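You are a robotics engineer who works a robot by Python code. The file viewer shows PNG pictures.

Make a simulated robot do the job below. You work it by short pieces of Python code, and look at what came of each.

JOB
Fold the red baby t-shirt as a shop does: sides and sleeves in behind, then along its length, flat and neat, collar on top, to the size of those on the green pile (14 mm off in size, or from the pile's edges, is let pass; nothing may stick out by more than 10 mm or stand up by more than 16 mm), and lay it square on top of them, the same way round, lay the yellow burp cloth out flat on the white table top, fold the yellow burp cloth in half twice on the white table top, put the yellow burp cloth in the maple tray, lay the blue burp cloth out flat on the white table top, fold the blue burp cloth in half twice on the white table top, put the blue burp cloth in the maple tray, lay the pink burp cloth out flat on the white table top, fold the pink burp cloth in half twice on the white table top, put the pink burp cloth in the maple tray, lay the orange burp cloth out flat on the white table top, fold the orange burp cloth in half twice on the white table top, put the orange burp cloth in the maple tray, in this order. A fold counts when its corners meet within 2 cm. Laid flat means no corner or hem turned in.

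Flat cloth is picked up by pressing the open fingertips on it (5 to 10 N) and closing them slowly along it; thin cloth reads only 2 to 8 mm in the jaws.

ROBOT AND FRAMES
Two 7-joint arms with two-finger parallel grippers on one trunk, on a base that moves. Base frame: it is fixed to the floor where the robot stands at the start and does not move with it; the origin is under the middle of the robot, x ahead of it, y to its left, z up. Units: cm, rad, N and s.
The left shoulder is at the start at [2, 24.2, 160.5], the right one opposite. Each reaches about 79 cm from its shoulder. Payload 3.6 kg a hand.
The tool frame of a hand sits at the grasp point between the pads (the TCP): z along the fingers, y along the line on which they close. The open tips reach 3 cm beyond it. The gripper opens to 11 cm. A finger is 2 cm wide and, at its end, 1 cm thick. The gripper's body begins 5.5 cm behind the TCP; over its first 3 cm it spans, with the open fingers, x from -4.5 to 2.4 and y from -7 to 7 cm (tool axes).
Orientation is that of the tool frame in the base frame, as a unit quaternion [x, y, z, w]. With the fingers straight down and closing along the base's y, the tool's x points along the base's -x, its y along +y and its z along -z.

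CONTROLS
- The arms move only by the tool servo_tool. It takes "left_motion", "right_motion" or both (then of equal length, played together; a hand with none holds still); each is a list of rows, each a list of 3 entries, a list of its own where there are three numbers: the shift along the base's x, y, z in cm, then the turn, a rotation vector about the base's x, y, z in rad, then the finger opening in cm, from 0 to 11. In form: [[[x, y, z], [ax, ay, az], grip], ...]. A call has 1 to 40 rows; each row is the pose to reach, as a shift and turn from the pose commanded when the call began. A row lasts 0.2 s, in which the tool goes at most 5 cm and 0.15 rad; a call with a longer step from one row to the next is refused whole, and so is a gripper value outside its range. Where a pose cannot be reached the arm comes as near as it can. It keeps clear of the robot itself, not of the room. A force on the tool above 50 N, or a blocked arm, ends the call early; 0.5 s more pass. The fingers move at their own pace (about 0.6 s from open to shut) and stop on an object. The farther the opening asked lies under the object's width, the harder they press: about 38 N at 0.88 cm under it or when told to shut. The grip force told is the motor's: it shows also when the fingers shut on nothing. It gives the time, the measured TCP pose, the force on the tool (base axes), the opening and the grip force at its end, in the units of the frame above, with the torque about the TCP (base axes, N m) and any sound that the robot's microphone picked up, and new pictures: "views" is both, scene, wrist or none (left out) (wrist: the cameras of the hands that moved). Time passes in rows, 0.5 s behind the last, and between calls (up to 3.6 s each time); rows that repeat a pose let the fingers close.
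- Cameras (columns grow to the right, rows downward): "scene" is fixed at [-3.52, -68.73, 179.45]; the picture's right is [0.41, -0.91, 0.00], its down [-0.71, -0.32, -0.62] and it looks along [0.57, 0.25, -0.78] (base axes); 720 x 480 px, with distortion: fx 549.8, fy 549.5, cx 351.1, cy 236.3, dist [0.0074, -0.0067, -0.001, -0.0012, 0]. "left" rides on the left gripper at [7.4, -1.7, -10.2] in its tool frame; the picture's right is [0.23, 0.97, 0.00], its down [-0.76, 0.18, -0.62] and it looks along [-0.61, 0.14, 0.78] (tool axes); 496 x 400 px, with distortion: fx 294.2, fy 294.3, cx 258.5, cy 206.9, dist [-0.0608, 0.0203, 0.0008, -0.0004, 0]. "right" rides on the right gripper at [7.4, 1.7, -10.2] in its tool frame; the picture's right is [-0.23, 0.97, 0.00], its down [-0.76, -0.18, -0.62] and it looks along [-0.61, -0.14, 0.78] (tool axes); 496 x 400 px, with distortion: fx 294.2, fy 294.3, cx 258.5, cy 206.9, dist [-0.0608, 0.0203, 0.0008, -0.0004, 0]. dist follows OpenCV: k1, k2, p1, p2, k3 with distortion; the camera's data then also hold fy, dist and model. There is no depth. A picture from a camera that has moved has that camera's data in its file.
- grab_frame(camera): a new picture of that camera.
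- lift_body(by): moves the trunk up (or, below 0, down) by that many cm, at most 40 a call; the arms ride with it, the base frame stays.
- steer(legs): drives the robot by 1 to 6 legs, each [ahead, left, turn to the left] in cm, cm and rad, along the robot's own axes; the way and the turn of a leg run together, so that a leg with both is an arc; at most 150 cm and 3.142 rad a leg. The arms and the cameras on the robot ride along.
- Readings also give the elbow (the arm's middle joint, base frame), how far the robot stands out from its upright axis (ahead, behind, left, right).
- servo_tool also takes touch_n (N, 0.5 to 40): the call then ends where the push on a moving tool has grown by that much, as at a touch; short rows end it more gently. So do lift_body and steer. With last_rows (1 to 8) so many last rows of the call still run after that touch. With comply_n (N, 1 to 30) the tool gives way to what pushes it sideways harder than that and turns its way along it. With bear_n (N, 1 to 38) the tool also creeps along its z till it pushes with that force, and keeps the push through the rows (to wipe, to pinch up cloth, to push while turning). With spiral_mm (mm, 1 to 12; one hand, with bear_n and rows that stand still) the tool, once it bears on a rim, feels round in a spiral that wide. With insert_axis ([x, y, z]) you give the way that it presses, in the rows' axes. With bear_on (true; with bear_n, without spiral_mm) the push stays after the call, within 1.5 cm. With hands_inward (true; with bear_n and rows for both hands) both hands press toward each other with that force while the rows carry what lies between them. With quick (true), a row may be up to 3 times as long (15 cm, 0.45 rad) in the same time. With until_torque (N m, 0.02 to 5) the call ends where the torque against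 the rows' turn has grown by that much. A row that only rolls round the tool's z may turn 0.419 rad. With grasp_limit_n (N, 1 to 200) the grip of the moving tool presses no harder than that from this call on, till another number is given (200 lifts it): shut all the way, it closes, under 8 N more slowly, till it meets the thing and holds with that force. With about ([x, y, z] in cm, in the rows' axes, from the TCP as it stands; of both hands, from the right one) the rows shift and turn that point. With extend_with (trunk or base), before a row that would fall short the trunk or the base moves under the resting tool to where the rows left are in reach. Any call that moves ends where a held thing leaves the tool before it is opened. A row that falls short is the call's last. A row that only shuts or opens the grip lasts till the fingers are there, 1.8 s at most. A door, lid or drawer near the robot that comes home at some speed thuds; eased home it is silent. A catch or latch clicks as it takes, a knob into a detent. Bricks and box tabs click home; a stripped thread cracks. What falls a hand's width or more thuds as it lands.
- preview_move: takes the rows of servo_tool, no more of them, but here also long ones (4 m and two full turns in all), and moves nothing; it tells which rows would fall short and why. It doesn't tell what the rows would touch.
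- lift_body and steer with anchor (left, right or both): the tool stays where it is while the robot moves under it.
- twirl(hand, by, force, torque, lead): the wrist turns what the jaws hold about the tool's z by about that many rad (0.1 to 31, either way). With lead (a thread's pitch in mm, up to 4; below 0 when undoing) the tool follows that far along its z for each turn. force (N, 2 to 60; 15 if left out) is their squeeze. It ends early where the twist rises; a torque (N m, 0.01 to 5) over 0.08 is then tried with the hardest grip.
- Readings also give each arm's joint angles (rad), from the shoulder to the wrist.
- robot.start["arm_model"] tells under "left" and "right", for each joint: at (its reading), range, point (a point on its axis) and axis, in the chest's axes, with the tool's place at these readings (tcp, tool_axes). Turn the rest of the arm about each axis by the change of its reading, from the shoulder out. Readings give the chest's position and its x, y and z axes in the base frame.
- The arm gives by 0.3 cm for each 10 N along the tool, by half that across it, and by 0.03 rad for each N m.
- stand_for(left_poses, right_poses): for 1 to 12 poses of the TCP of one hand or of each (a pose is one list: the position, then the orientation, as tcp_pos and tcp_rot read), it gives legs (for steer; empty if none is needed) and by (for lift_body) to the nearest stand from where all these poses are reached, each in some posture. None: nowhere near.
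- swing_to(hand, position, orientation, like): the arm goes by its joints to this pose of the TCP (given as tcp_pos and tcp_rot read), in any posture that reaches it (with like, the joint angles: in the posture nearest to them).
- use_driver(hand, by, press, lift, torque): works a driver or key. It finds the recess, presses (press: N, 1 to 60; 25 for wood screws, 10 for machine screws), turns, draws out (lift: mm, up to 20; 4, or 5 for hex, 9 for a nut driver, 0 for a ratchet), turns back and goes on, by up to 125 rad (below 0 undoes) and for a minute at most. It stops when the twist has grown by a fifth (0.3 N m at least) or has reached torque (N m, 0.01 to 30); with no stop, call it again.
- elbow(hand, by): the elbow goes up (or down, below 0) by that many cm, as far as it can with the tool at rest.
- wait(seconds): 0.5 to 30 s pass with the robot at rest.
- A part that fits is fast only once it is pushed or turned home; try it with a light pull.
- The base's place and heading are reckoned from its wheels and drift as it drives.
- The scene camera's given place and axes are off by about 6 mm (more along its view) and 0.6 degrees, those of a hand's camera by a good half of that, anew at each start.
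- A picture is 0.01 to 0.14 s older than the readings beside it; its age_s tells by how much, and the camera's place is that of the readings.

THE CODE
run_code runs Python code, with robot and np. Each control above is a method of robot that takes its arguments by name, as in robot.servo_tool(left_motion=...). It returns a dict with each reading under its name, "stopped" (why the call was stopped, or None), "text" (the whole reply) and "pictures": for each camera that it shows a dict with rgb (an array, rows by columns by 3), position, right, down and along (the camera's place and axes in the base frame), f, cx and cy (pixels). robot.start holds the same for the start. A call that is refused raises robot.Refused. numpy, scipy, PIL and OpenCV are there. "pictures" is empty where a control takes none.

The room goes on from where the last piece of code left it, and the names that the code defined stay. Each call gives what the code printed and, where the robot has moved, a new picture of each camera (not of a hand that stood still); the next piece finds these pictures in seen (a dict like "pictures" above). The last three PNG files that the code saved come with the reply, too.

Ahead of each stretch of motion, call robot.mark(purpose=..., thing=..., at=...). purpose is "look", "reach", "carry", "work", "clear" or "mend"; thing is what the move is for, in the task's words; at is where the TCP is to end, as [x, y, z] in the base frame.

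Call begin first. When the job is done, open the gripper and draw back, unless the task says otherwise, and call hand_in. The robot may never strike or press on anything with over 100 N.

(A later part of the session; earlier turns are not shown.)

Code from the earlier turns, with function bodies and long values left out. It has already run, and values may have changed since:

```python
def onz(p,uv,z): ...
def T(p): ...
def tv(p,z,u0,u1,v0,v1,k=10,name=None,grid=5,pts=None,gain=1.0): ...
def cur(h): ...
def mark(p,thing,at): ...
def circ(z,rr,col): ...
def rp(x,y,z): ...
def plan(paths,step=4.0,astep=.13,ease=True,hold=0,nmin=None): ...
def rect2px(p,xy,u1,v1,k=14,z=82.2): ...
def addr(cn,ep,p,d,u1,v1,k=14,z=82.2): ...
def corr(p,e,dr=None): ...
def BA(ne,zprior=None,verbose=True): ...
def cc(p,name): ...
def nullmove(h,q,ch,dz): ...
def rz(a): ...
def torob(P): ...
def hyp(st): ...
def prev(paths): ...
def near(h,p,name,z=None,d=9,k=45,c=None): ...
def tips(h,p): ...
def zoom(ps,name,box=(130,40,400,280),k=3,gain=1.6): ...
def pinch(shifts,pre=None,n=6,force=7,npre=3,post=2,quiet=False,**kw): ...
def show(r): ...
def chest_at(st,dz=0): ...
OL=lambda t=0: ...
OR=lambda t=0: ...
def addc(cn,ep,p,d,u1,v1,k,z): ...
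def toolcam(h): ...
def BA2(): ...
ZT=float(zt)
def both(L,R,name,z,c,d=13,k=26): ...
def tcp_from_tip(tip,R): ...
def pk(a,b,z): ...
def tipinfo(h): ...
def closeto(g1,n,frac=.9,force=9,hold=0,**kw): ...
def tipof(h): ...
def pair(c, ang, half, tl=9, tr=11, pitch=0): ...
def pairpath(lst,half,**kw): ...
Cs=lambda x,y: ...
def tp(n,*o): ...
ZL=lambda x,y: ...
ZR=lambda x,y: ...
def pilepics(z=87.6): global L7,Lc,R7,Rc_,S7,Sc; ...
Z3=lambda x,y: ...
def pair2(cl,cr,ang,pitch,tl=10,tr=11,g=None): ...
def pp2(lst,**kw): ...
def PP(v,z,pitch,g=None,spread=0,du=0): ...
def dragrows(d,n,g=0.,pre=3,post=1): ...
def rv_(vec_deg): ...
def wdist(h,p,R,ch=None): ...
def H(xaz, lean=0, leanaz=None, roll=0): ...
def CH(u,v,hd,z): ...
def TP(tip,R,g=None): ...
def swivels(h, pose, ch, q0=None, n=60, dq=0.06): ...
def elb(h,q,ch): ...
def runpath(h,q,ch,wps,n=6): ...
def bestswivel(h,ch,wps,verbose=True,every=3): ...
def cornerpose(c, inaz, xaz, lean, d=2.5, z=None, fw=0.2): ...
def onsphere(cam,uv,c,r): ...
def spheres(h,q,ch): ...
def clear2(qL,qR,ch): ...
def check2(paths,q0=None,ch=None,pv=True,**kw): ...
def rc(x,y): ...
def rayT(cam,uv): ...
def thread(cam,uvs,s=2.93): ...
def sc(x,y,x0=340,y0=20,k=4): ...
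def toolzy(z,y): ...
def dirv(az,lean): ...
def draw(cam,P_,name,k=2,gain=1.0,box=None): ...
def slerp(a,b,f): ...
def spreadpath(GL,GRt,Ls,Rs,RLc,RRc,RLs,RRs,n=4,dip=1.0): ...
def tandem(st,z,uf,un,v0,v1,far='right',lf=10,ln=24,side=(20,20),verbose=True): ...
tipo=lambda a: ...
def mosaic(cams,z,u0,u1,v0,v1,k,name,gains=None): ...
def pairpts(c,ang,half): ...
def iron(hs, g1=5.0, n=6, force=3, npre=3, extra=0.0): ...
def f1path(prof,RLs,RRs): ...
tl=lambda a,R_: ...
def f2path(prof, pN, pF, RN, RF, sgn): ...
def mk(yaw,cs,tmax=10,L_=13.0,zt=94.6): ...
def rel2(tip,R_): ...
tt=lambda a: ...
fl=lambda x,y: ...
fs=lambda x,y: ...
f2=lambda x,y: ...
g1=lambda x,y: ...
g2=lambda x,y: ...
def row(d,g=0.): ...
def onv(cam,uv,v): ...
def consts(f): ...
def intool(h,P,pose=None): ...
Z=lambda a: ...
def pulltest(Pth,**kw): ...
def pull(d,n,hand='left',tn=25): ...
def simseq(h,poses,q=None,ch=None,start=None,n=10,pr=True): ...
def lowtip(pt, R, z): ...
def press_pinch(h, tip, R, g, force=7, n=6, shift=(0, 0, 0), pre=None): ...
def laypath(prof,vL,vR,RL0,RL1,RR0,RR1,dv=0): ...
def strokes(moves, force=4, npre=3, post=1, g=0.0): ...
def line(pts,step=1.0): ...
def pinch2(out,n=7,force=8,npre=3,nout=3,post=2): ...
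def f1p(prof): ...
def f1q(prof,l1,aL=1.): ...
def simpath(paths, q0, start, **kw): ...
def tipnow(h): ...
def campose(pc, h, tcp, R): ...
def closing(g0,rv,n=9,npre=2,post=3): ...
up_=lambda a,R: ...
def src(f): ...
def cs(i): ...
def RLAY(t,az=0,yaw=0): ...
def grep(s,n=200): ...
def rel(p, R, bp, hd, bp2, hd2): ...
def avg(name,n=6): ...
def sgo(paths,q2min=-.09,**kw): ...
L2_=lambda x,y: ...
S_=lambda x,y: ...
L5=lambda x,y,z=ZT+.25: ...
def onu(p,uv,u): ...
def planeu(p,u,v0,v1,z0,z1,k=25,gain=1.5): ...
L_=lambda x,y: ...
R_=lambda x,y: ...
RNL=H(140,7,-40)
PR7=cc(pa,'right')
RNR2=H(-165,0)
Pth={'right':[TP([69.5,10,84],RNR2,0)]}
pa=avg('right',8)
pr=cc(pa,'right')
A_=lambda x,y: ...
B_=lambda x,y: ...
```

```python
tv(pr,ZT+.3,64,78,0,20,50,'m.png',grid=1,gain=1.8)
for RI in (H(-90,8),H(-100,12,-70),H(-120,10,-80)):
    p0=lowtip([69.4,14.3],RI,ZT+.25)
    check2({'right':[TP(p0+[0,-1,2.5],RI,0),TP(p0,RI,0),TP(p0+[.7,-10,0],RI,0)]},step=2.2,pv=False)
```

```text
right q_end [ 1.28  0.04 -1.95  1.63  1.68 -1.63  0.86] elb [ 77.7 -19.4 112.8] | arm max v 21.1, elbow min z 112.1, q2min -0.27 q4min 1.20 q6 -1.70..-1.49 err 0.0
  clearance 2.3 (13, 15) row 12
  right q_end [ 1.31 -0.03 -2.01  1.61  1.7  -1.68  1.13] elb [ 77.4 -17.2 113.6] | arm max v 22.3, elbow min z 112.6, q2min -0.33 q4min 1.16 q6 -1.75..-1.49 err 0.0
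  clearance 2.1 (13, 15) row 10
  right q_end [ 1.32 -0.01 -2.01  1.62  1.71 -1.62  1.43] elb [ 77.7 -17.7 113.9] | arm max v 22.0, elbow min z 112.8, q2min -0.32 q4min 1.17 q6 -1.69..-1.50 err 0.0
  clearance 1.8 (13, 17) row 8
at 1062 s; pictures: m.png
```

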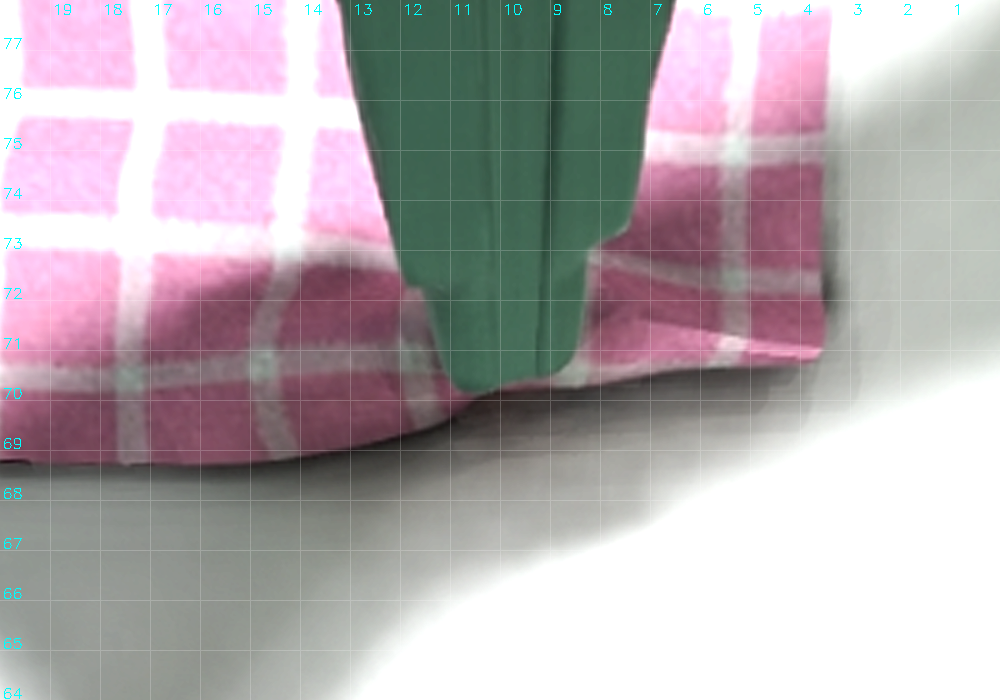

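```python
RI=H(-100,5,-85);p0=lowtip([69.3,15],RI,ZT+.3)
Pth={'right':[TP(p0+[-.3,-.8,2.8],slerp(cur('right')[1],RI,.9),0),TP(p0+[-.2,0,1.3],RI,0),TP(p0,RI,0)]}
check2(Pth,step=2.2)
mark('mend','pink burp cloth',p0+[0,-9,3])
r=sgo(Pth,step=2.2,cmin=1,quiet=True)
r=strokes({'right':line([[.1,-4]],.5)},force=2.2,npre=3,post=1);tipinfo('right')
pa=avg('right',4);pr=cc(pa,'right');zoom([pa],'b.png',box=(100,0,496,280),k=3,gain=1.9);tv(pr,ZT+.3,64,78,0,20,50,'m.png',grid=1,gain=1.8);
```

```text
12 rows: every row is in reach
  right q_end [ 1.23 -0.26 -1.9   1.23  1.72 -1.6   0.91] elb [ 73.4 -10.9 112.2] | arm max v 20.7, elbow min z 112.2, q2min -0.26 q4min 1.23 q6 -1.62..-1.49 err 0.0
  clearance 2.4 (13, 15) row 11
t=1068.3 stopped: None
  > stops so far: 4, the hardest at 51 N
  left [72.94 29.03 83.28] z [ 0.09 -0.08 -0.99] F [-0.77 -1.31  4.9 ] op 0.02 28.9 elb [42.81 32.84 97.05] q [ 0.21  0.41 -0.26  1.85  1.26 -2.15  0.19]
  right [69.32 10.06 83.24] z [ 0.01 -0.08 -1.  ] F [-0.23  1.32  0.9 ] op 0.0 29.3 elb [ 75.79 -14.55 112.49] q [ 1.26 -0.12 -1.92  1.44  1.68 -1.57  0.98]
right pad low edges [[69.17, 8.85, 80.32], [69.52, 10.81, 80.17], [69.17, 8.85, 80.32], [69.52, 10.81, 80.17]]
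at 1068 s; pictures: scene, right, b.png, m.png
```

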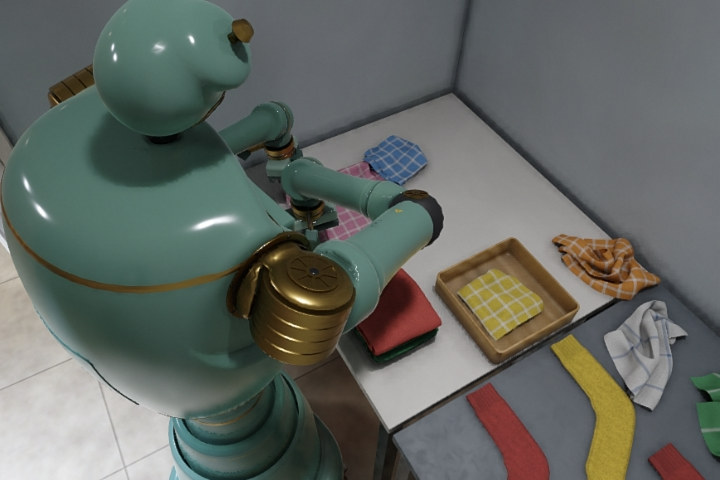

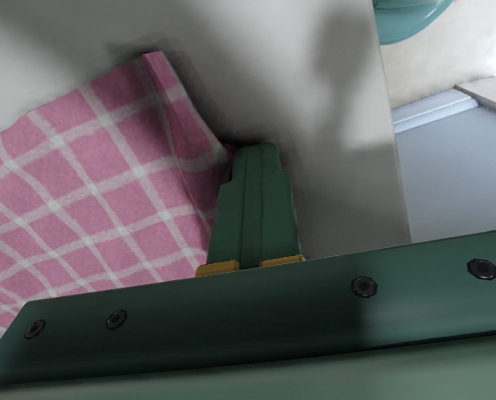

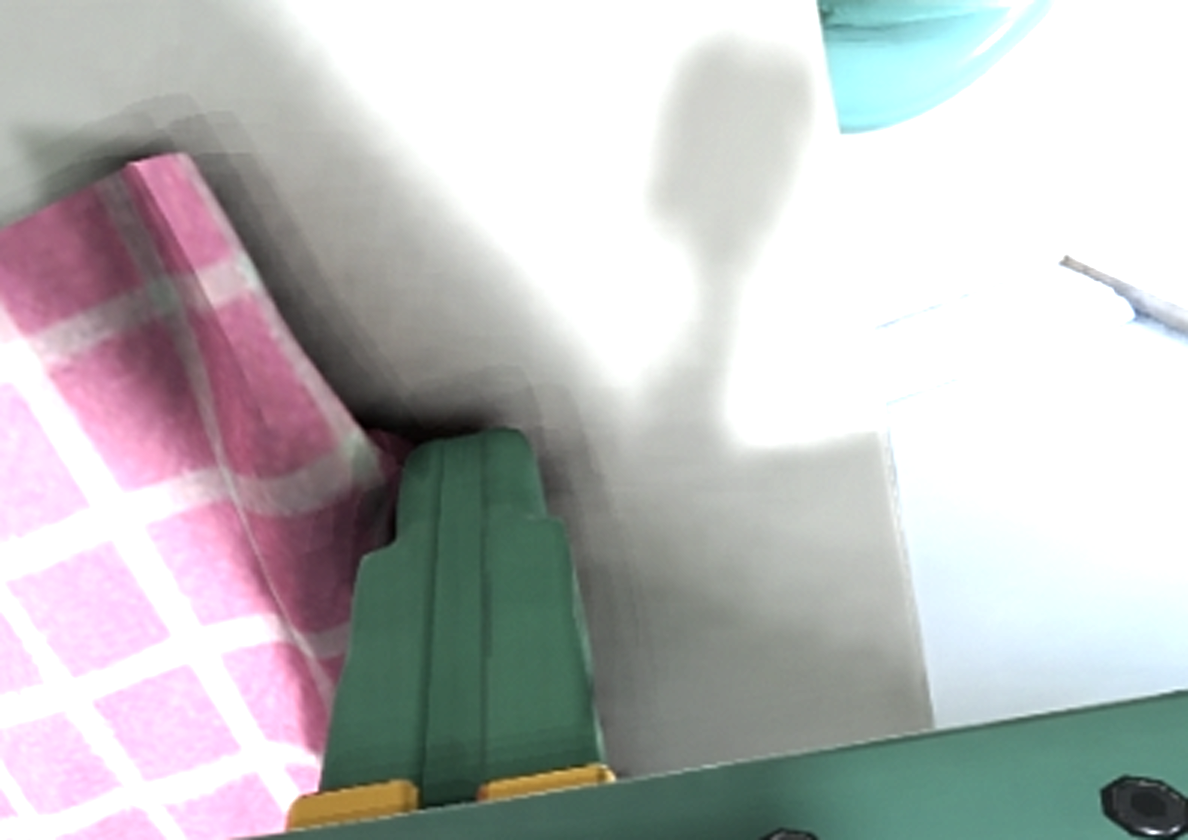

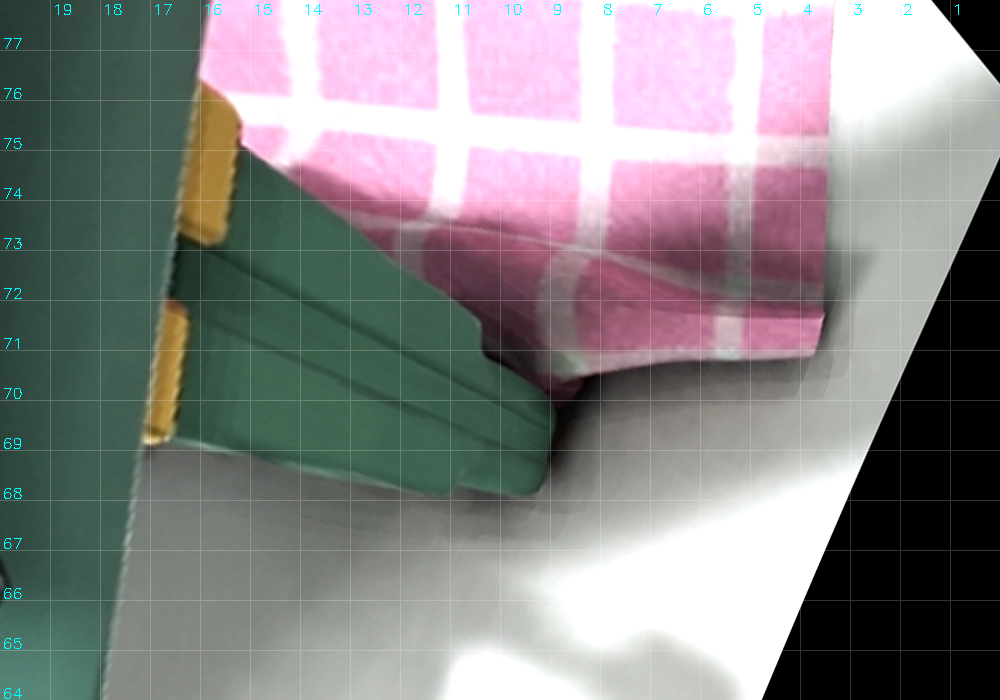

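```python
r=strokes({'right':line([[.45,-1.2],[.7,-2.8]],.4)},force=2.4,npre=0,post=1);tipinfo('right')
pa=avg('right',4);pr=cc(pa,'right');zoom([pa],'b.png',box=(100,0,496,280),k=3,gain=1.9);tv(pr,ZT+.3,64,78,0,20,50,'m.png',grid=1,gain=1.8);
```

```text
t=1070.3 stopped: None
  > stops so far: 4, the hardest at 51 N
  left [72.94 29.03 83.28] z [ 0.09 -0.08 -0.99] F [ 0.15 -0.88  5.3 ] op 0.02 28.2 elb [42.81 32.84 97.05] q [ 0.21  0.41 -0.26  1.85  1.26 -2.15  0.19]
  right [69.99  7.35 83.16] z [ 0.01 -0.08 -1.  ] F [-0.46  0.28  0.9 ] op 0.0 29.7 elb [ 77.19 -17.1  112.92] q [ 1.27 -0.04 -1.94  1.54  1.65 -1.56  1.  ]
right pad low edges [[69.84, 6.12, 80.25], [70.19, 8.09, 80.09], [69.84, 6.12, 80.25], [70.19, 8.09, 80.09]]
at 1070 s; pictures: scene, right, b.png, m.png
```

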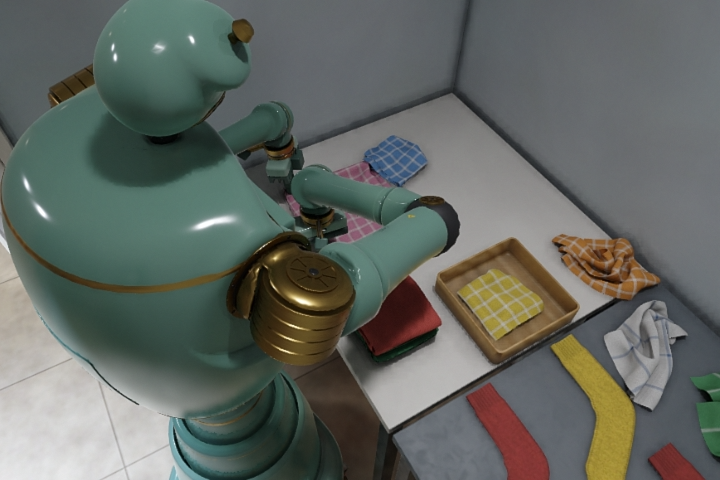

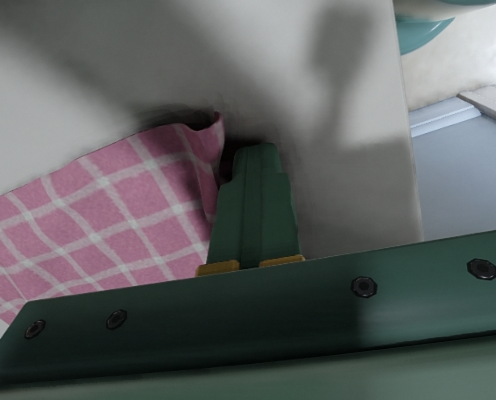

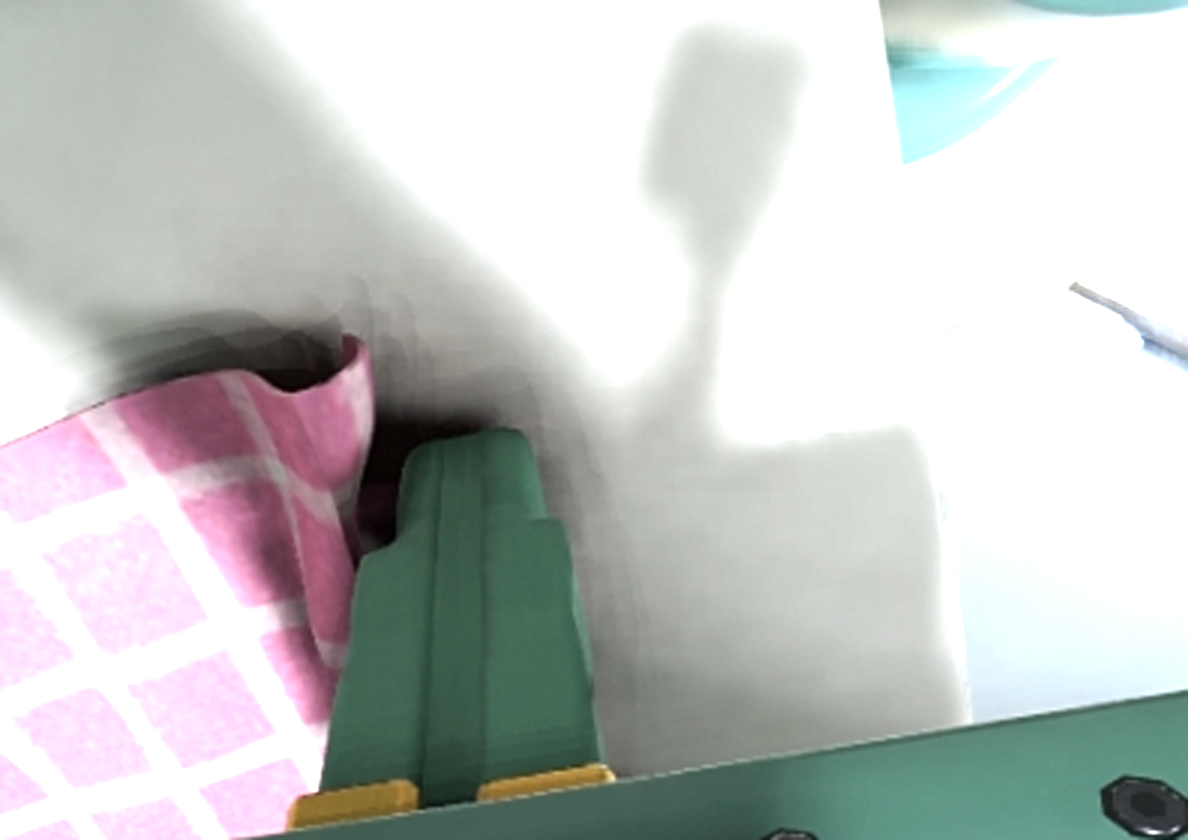

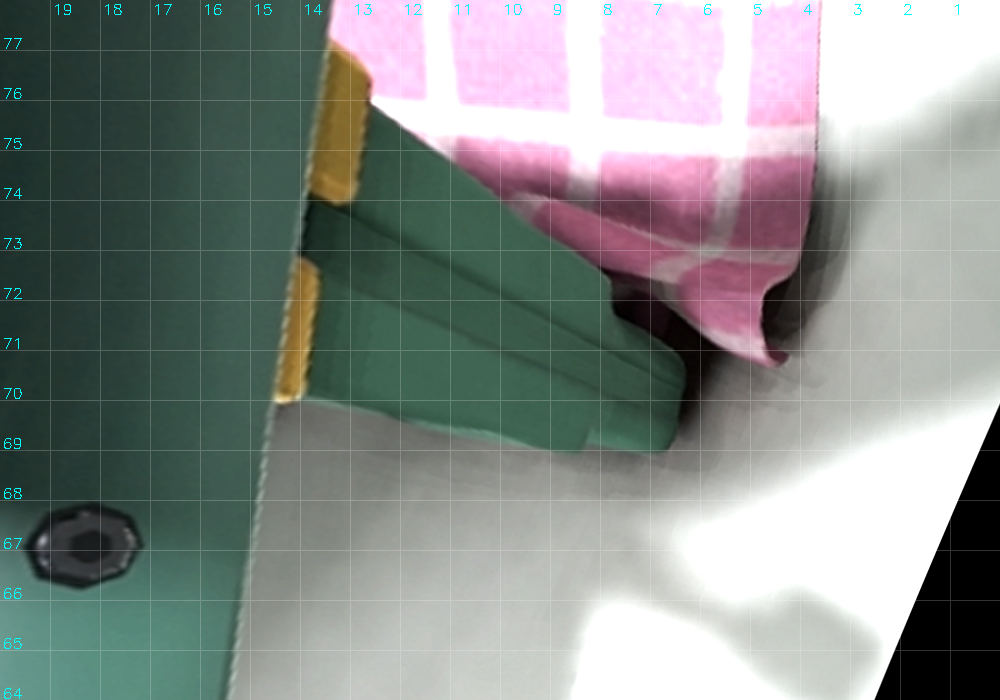

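```python
r=strokes({'right':line([[-1.7,-.1]],.35)},force=3.5,npre=2,post=1);tipinfo('right')
pa=avg('right',4);pr=cc(pa,'right');zoom([pa],'b.png',box=(100,0,496,280),k=3,gain=1.9);tv(pr,ZT+.3,64,78,0,20,50,'m.png',grid=1,gain=1.8);
```

```text
t=1072.1 stopped: None
  > stops so far: 4, the hardest at 51 N
  left [72.94 29.03 83.28] z [ 0.09 -0.08 -0.99] F [-0.13 -1.84  5.8 ] op 0.02 29.3 elb [42.81 32.84 97.05] q [ 0.21  0.41 -0.26  1.85  1.26 -2.15  0.19]
  right [68.41  7.41 83.22] z [ 0.01 -0.08 -1.  ] F [0.68 2.62 1.4 ] op 0.0 28.9 elb [ 77.04 -16.88 112.77] q [ 1.27 -0.05 -1.95  1.58  1.64 -1.57  1.06]
right pad low edges [[68.26, 6.19, 80.31], [68.61, 8.15, 80.15], [68.26, 6.19, 80.31], [68.61, 8.15, 80.15]]
at 1072 s; pictures: scene, right, b.png, m.png
```

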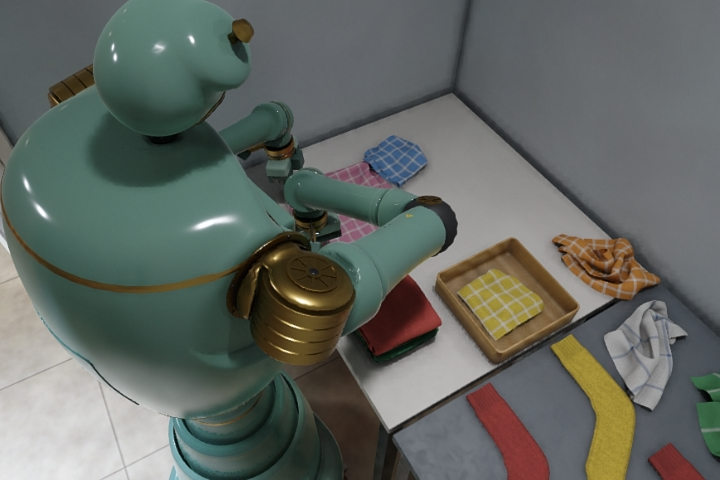

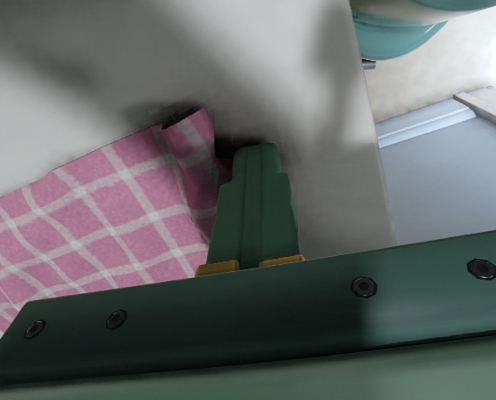

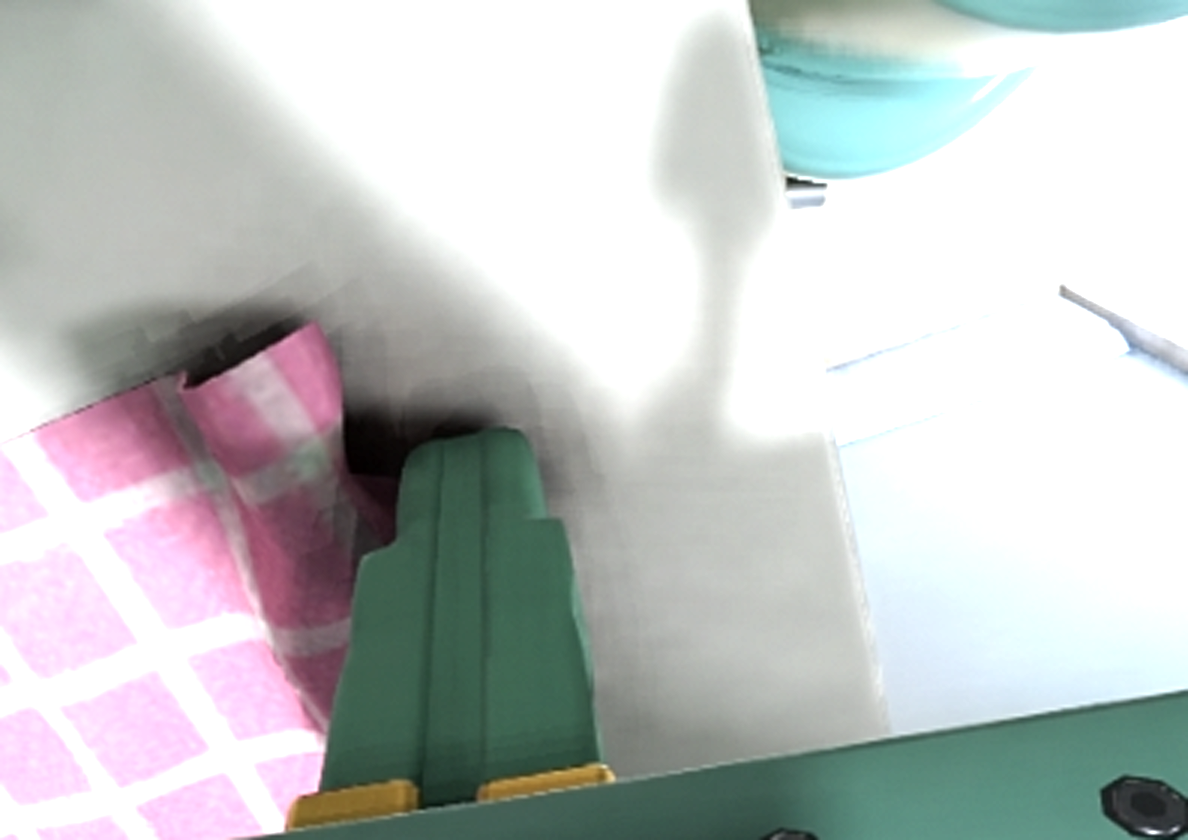

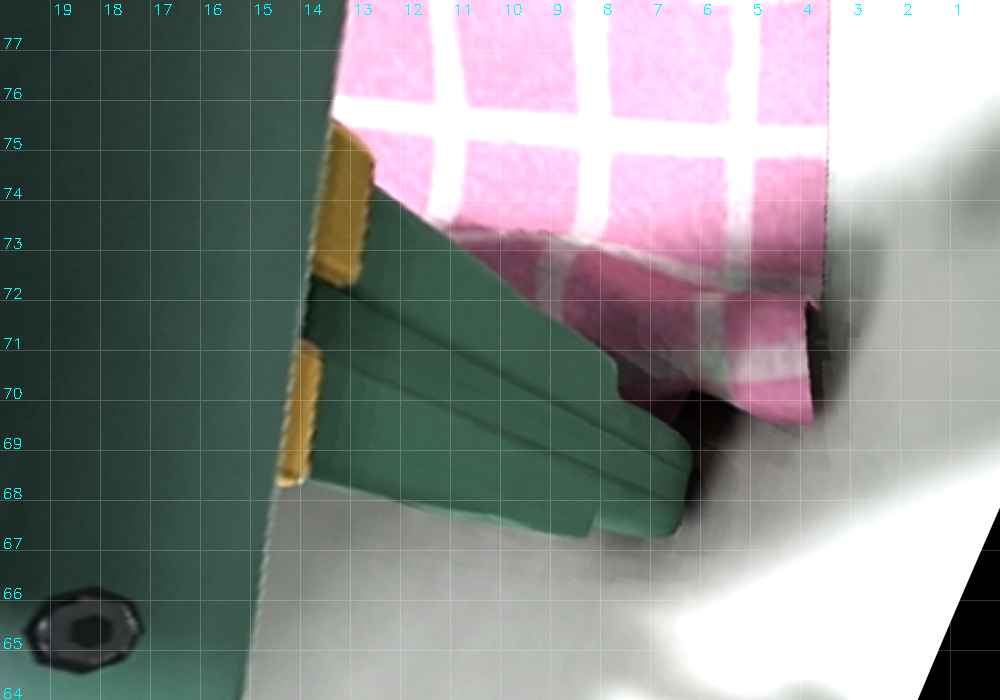

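```python
t=tipnow('right');RI2=H(-125,4,45);p1=lowtip([69.9,4.4],RI2,ZT+.3)
r=sgo({'right':[TP(t+[-.3,0,2.4],RI,0),TP(p1+[-.3,0,2.4],RI2,0)]},step=1.6,quiet=True)
pa=avg('right',3);PA=pa;tv(cc(pa,'right'),ZT+.6,64,78,0,20,50,'m.png',grid=1,gain=1.8,pts=[p1]);zoom([pa],'b.png',box=(100,0,496,280),k=3,gain=1.9)
```

```text
at 1074 s; pictures: scene, right, m.png, b.png
```

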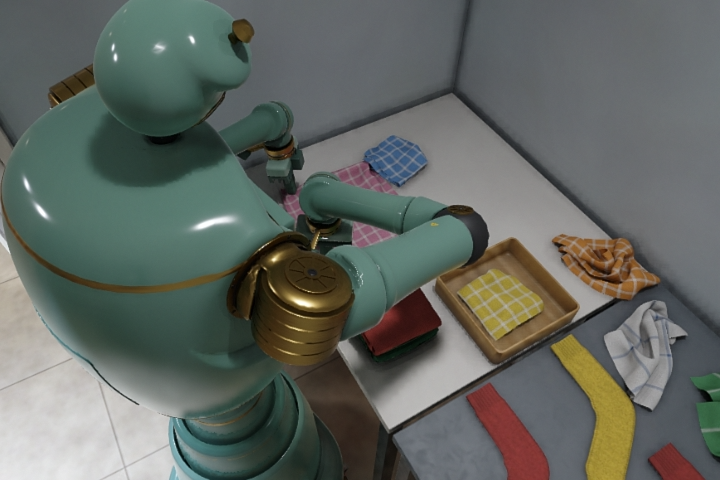

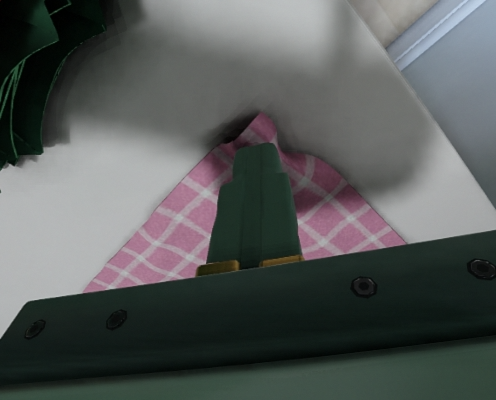

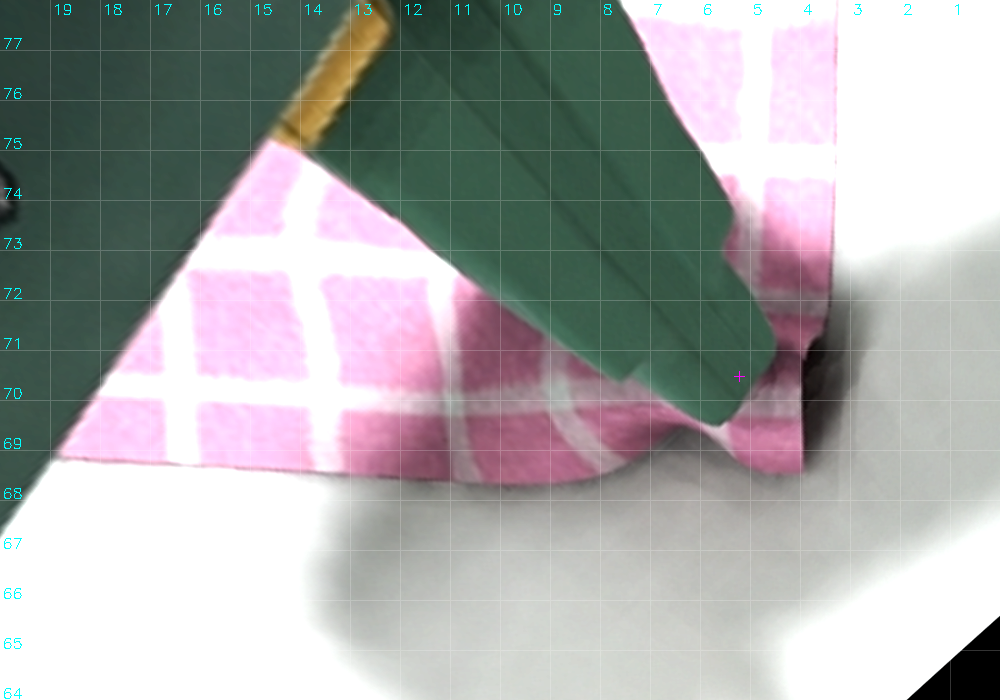

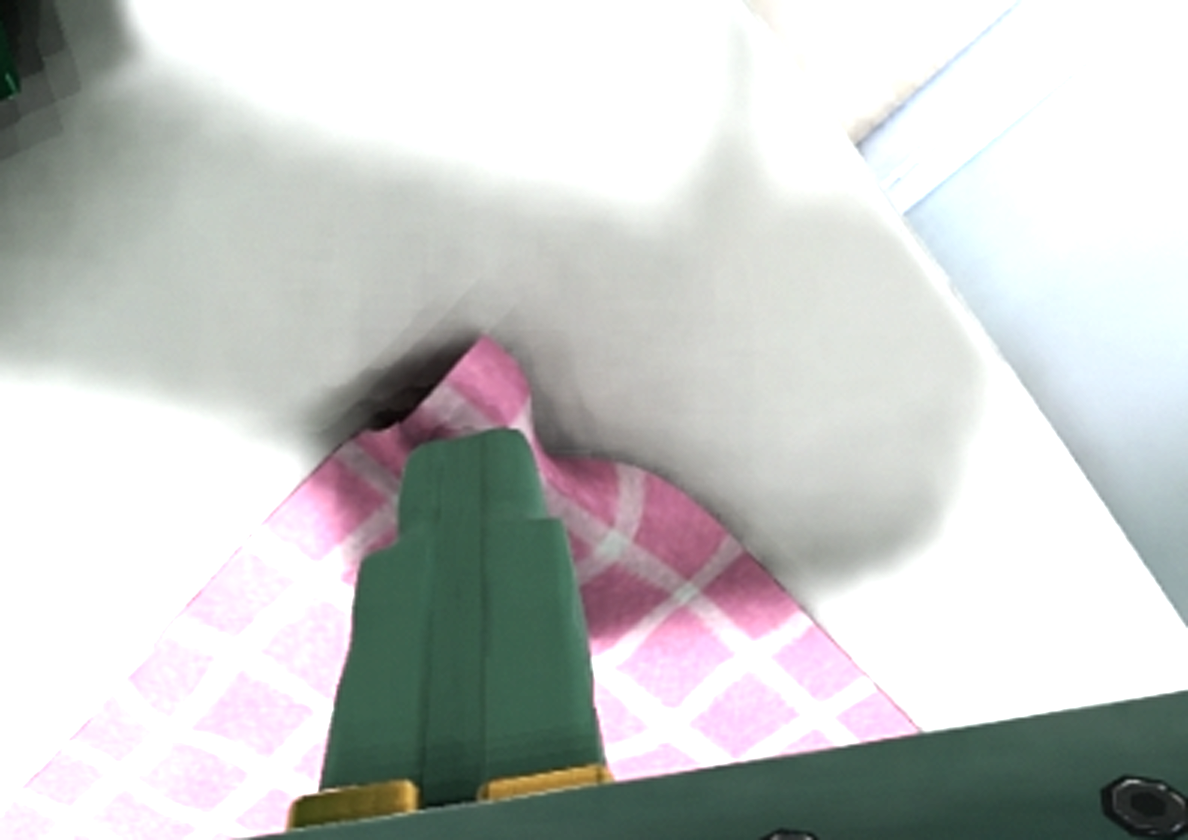

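```python
RI3=H(-118,14,62);p1=lowtip([69.25,4.3],RI3,ZT+.3)
r=sgo({'right':[TP(p1+[-.2,-.3,1.5],RI3,0),TP(p1,RI3,0)]},step=1.2,quiet=True)
r=strokes({'right':line([[-.6,-1.7]],.3)},force=3.5,npre=3,post=2);tipinfo('right')
pa=avg('right',3);tv(cc(pa,'right'),ZT+.3,64,78,0,20,50,'m.png',grid=1,gain=1.6);zoom([pa],'b.png',box=(0,0,496,280),k=2.5,gain=1.6)
```

```text
t=1078.1 stopped: None
  > stops so far: 4, the hardest at 51 N
  left [72.93 29.04 83.28] z [ 0.09 -0.08 -0.99] F [ 0.22 -0.46  5.5 ] op 0.02 29.0 elb [42.78 33.1  97.1 ] q [ 0.21  0.41 -0.26  1.85  1.26 -2.15  0.19]
  right [68.81  2.96 83.16] z [ 0.12  0.22 -0.97] F [0.32 0.24 3.4 ] op 0.0 29.3 elb [ 78.32 -25.88 111.28] q [ 1.22  0.25 -1.98  1.94  1.12 -1.38  1.48]
right pad low edges [[68.7, 2.76, 80.01], [69.61, 4.47, 80.5], [68.7, 2.76, 80.01], [69.61, 4.47, 80.5]]
at 1078 s; pictures: scene, right, m.png, b.png
```

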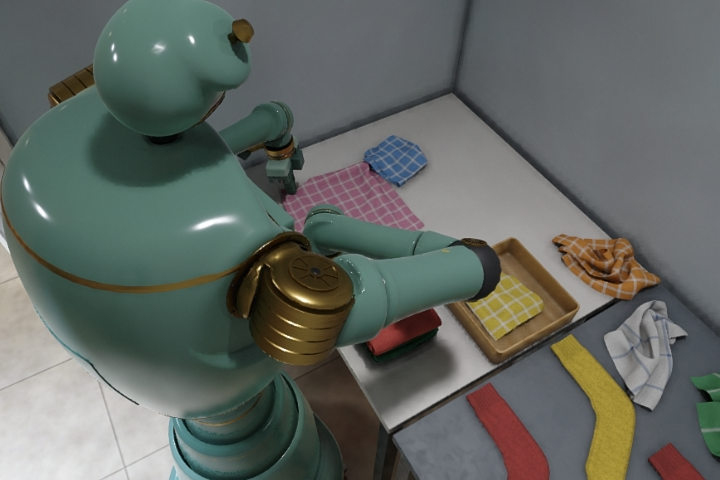

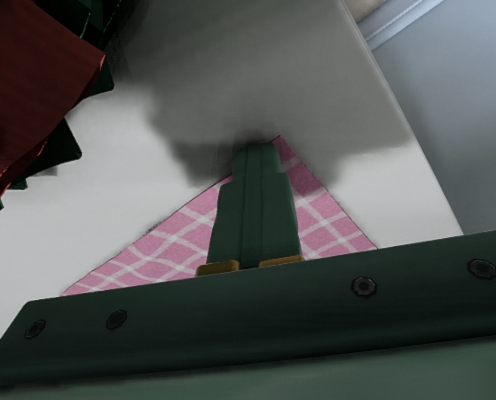

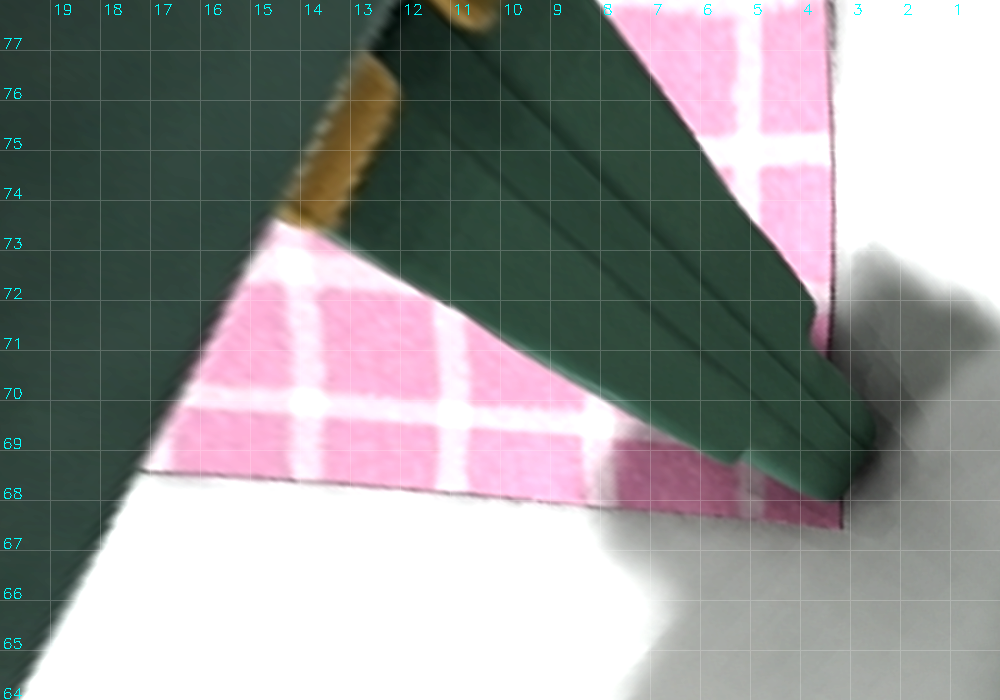

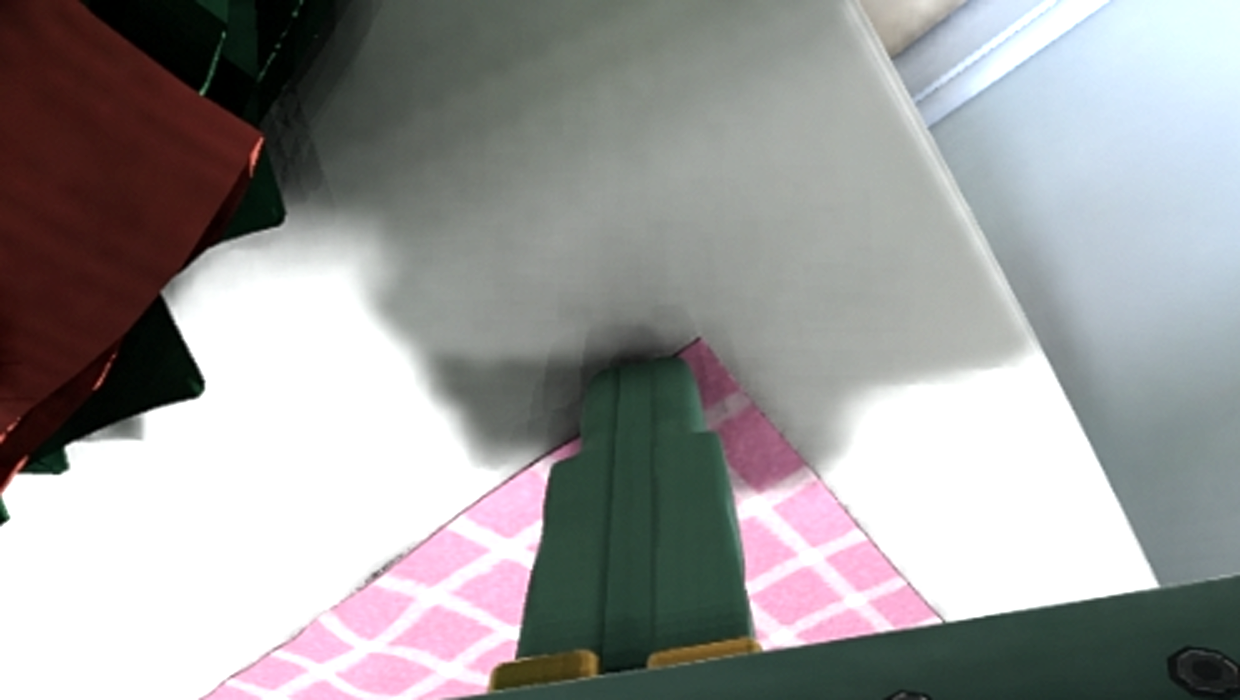

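```python
t=tipnow('right');tl_=tipnow('left');RLv=H(135,22,0);RRv=H(-105,8,40)
Pth={'right':[TP(t+[0,0,1.5],RI3,0),TP([71,6,86],RRv,0),TP([77,9,93],RRv,0)],'left':[TP(tl_+[0,0,1.5],RNL,0),TP([77,30,85.5],RNL,2),TP([90.5,31.5,86.5],RLv,5)]}
check2(Pth,pv=False,step=3)
mark('work','pink burp cloth',Pth['left'][-1][0])
r=sgo(Pth,step=3)
pb=avg('left',8);pl=cc(pb,'left');pa=avg('right',3);pr=cc(pa,'right');S=avg('scene',3);ps=cc(S,'scene')
zoom([pb],'b.png',box=(60,0,420,280),k=4,gain=1.9);mosaic([pr,ps],ZT+.3,64,112,-2,38,18,'m.png',gains=[1.3,1.4])
```

```text
left q_end [ 0.6   0.31 -0.32  1.49  0.98 -1.81 -0.15] elb [ 54.   32.2 100.5] | arm max v 40.2, elbow min z 97.2, q2min 0.31 q4min 1.49 q6 -2.35..-1.81 err 0.0
  right q_end [ 1.56  0.1  -1.8   1.73  1.75 -1.55  1.06] elb [ 80.5 -20.5 121.5] | arm max v 14.1, elbow min z 111.8, q2min 0.09 q4min 1.73 q6 -1.55..-1.40 err 0.0
  clearance 13.0 (8, 19) row 8
t=1081.3 stopped: None
  > stops so far: 4, the hardest at 51 N
  left [89.42 31.44 89.15] z [ 0.37 -0.   -0.93] F [ 0.01 -0.86  1.  ] op 5.02 0.1 elb [ 53.99  32.93 101.14] q [ 0.6   0.33 -0.34  1.49  1.   -1.8  -0.14]
  right [76.8   8.68 95.89] z [ 0.1   0.09 -0.99] F [-0.02 -0.14 -0.2 ] op 0.0 29.6 elb [ 80.48 -20.34 121.11] q [ 1.55  0.1  -1.8   1.73  1.75 -1.55  1.06]
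at 1081 s; pictures: scene, right, left, b.png, m.png
```

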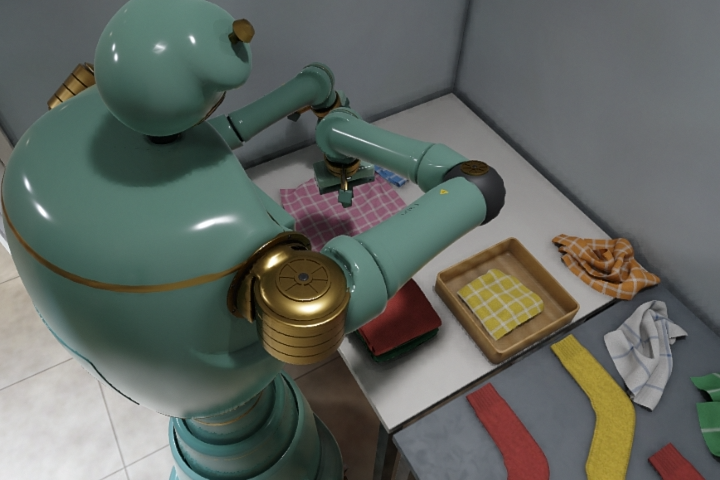

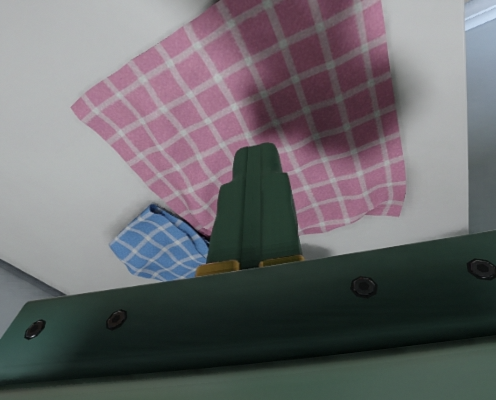

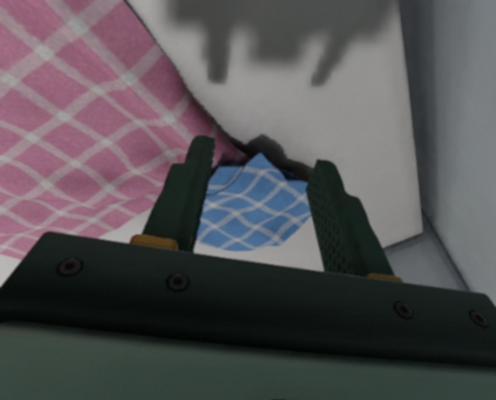

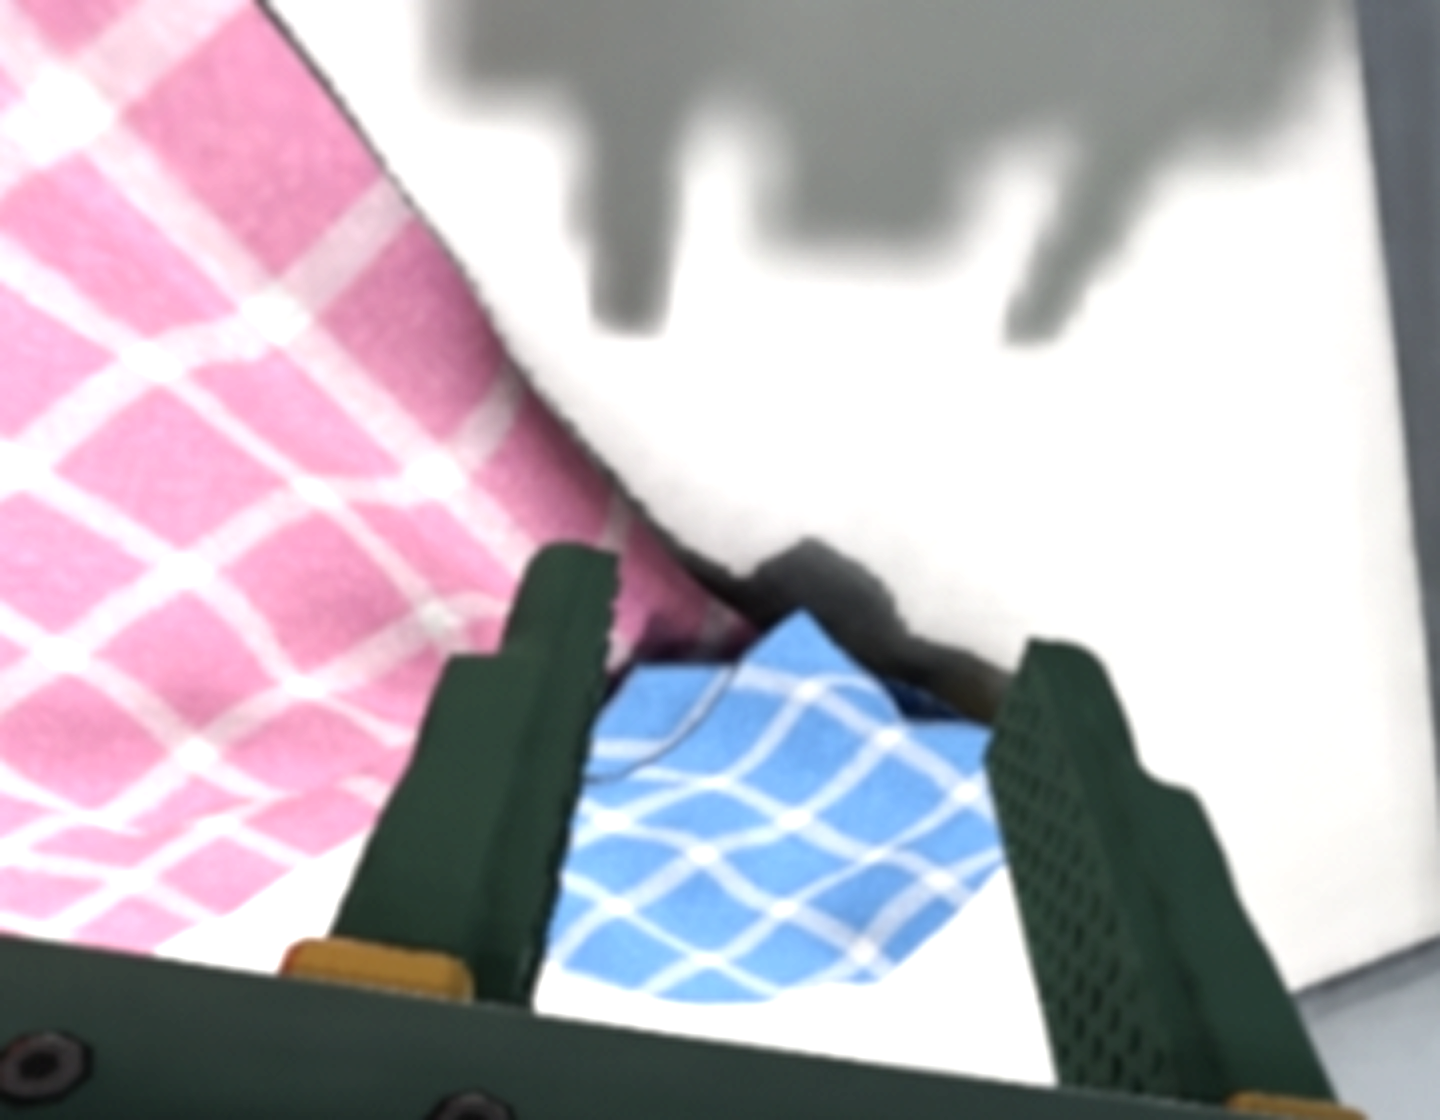

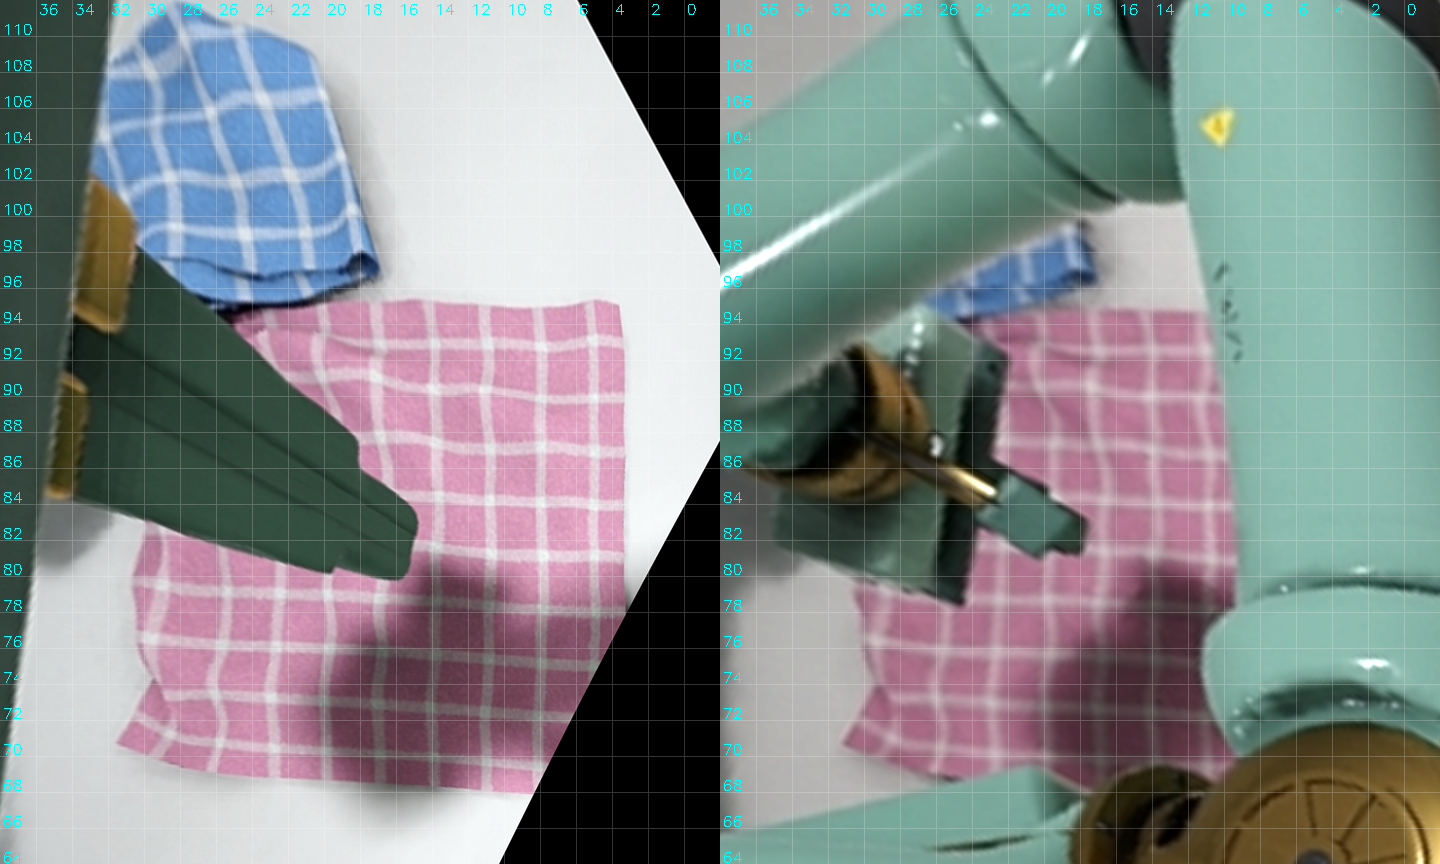

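```python
PL8=pl
tv(pl,ZT+.2,82,102,22,36,50,'m.png',grid=1,gain=1.9)
for z in (80.2,81.2,82): print(z,[T(onz(pl,(60+x/4,y/4),z)).round(1).tolist() for x,y in [(65,115),(278,318),(440,478),(545,560)]])
```

```text
80.2 [[82.6, 27.0, 80.2], [85.9, 26.8, 80.2], [89.4, 26.5, 80.2], [91.9, 26.7, 80.2]]
81.2 [[82.4, 27.5, 81.2], [85.5, 27.4, 81.2], [88.7, 27.1, 81.2], [91.1, 27.2, 81.2]]
82 [[82.2, 27.9, 82.0], [85.1, 27.8, 82.0], [88.2, 27.5, 82.0], [90.5, 27.6, 82.0]]
at 1081 s; pictures: m.png
```

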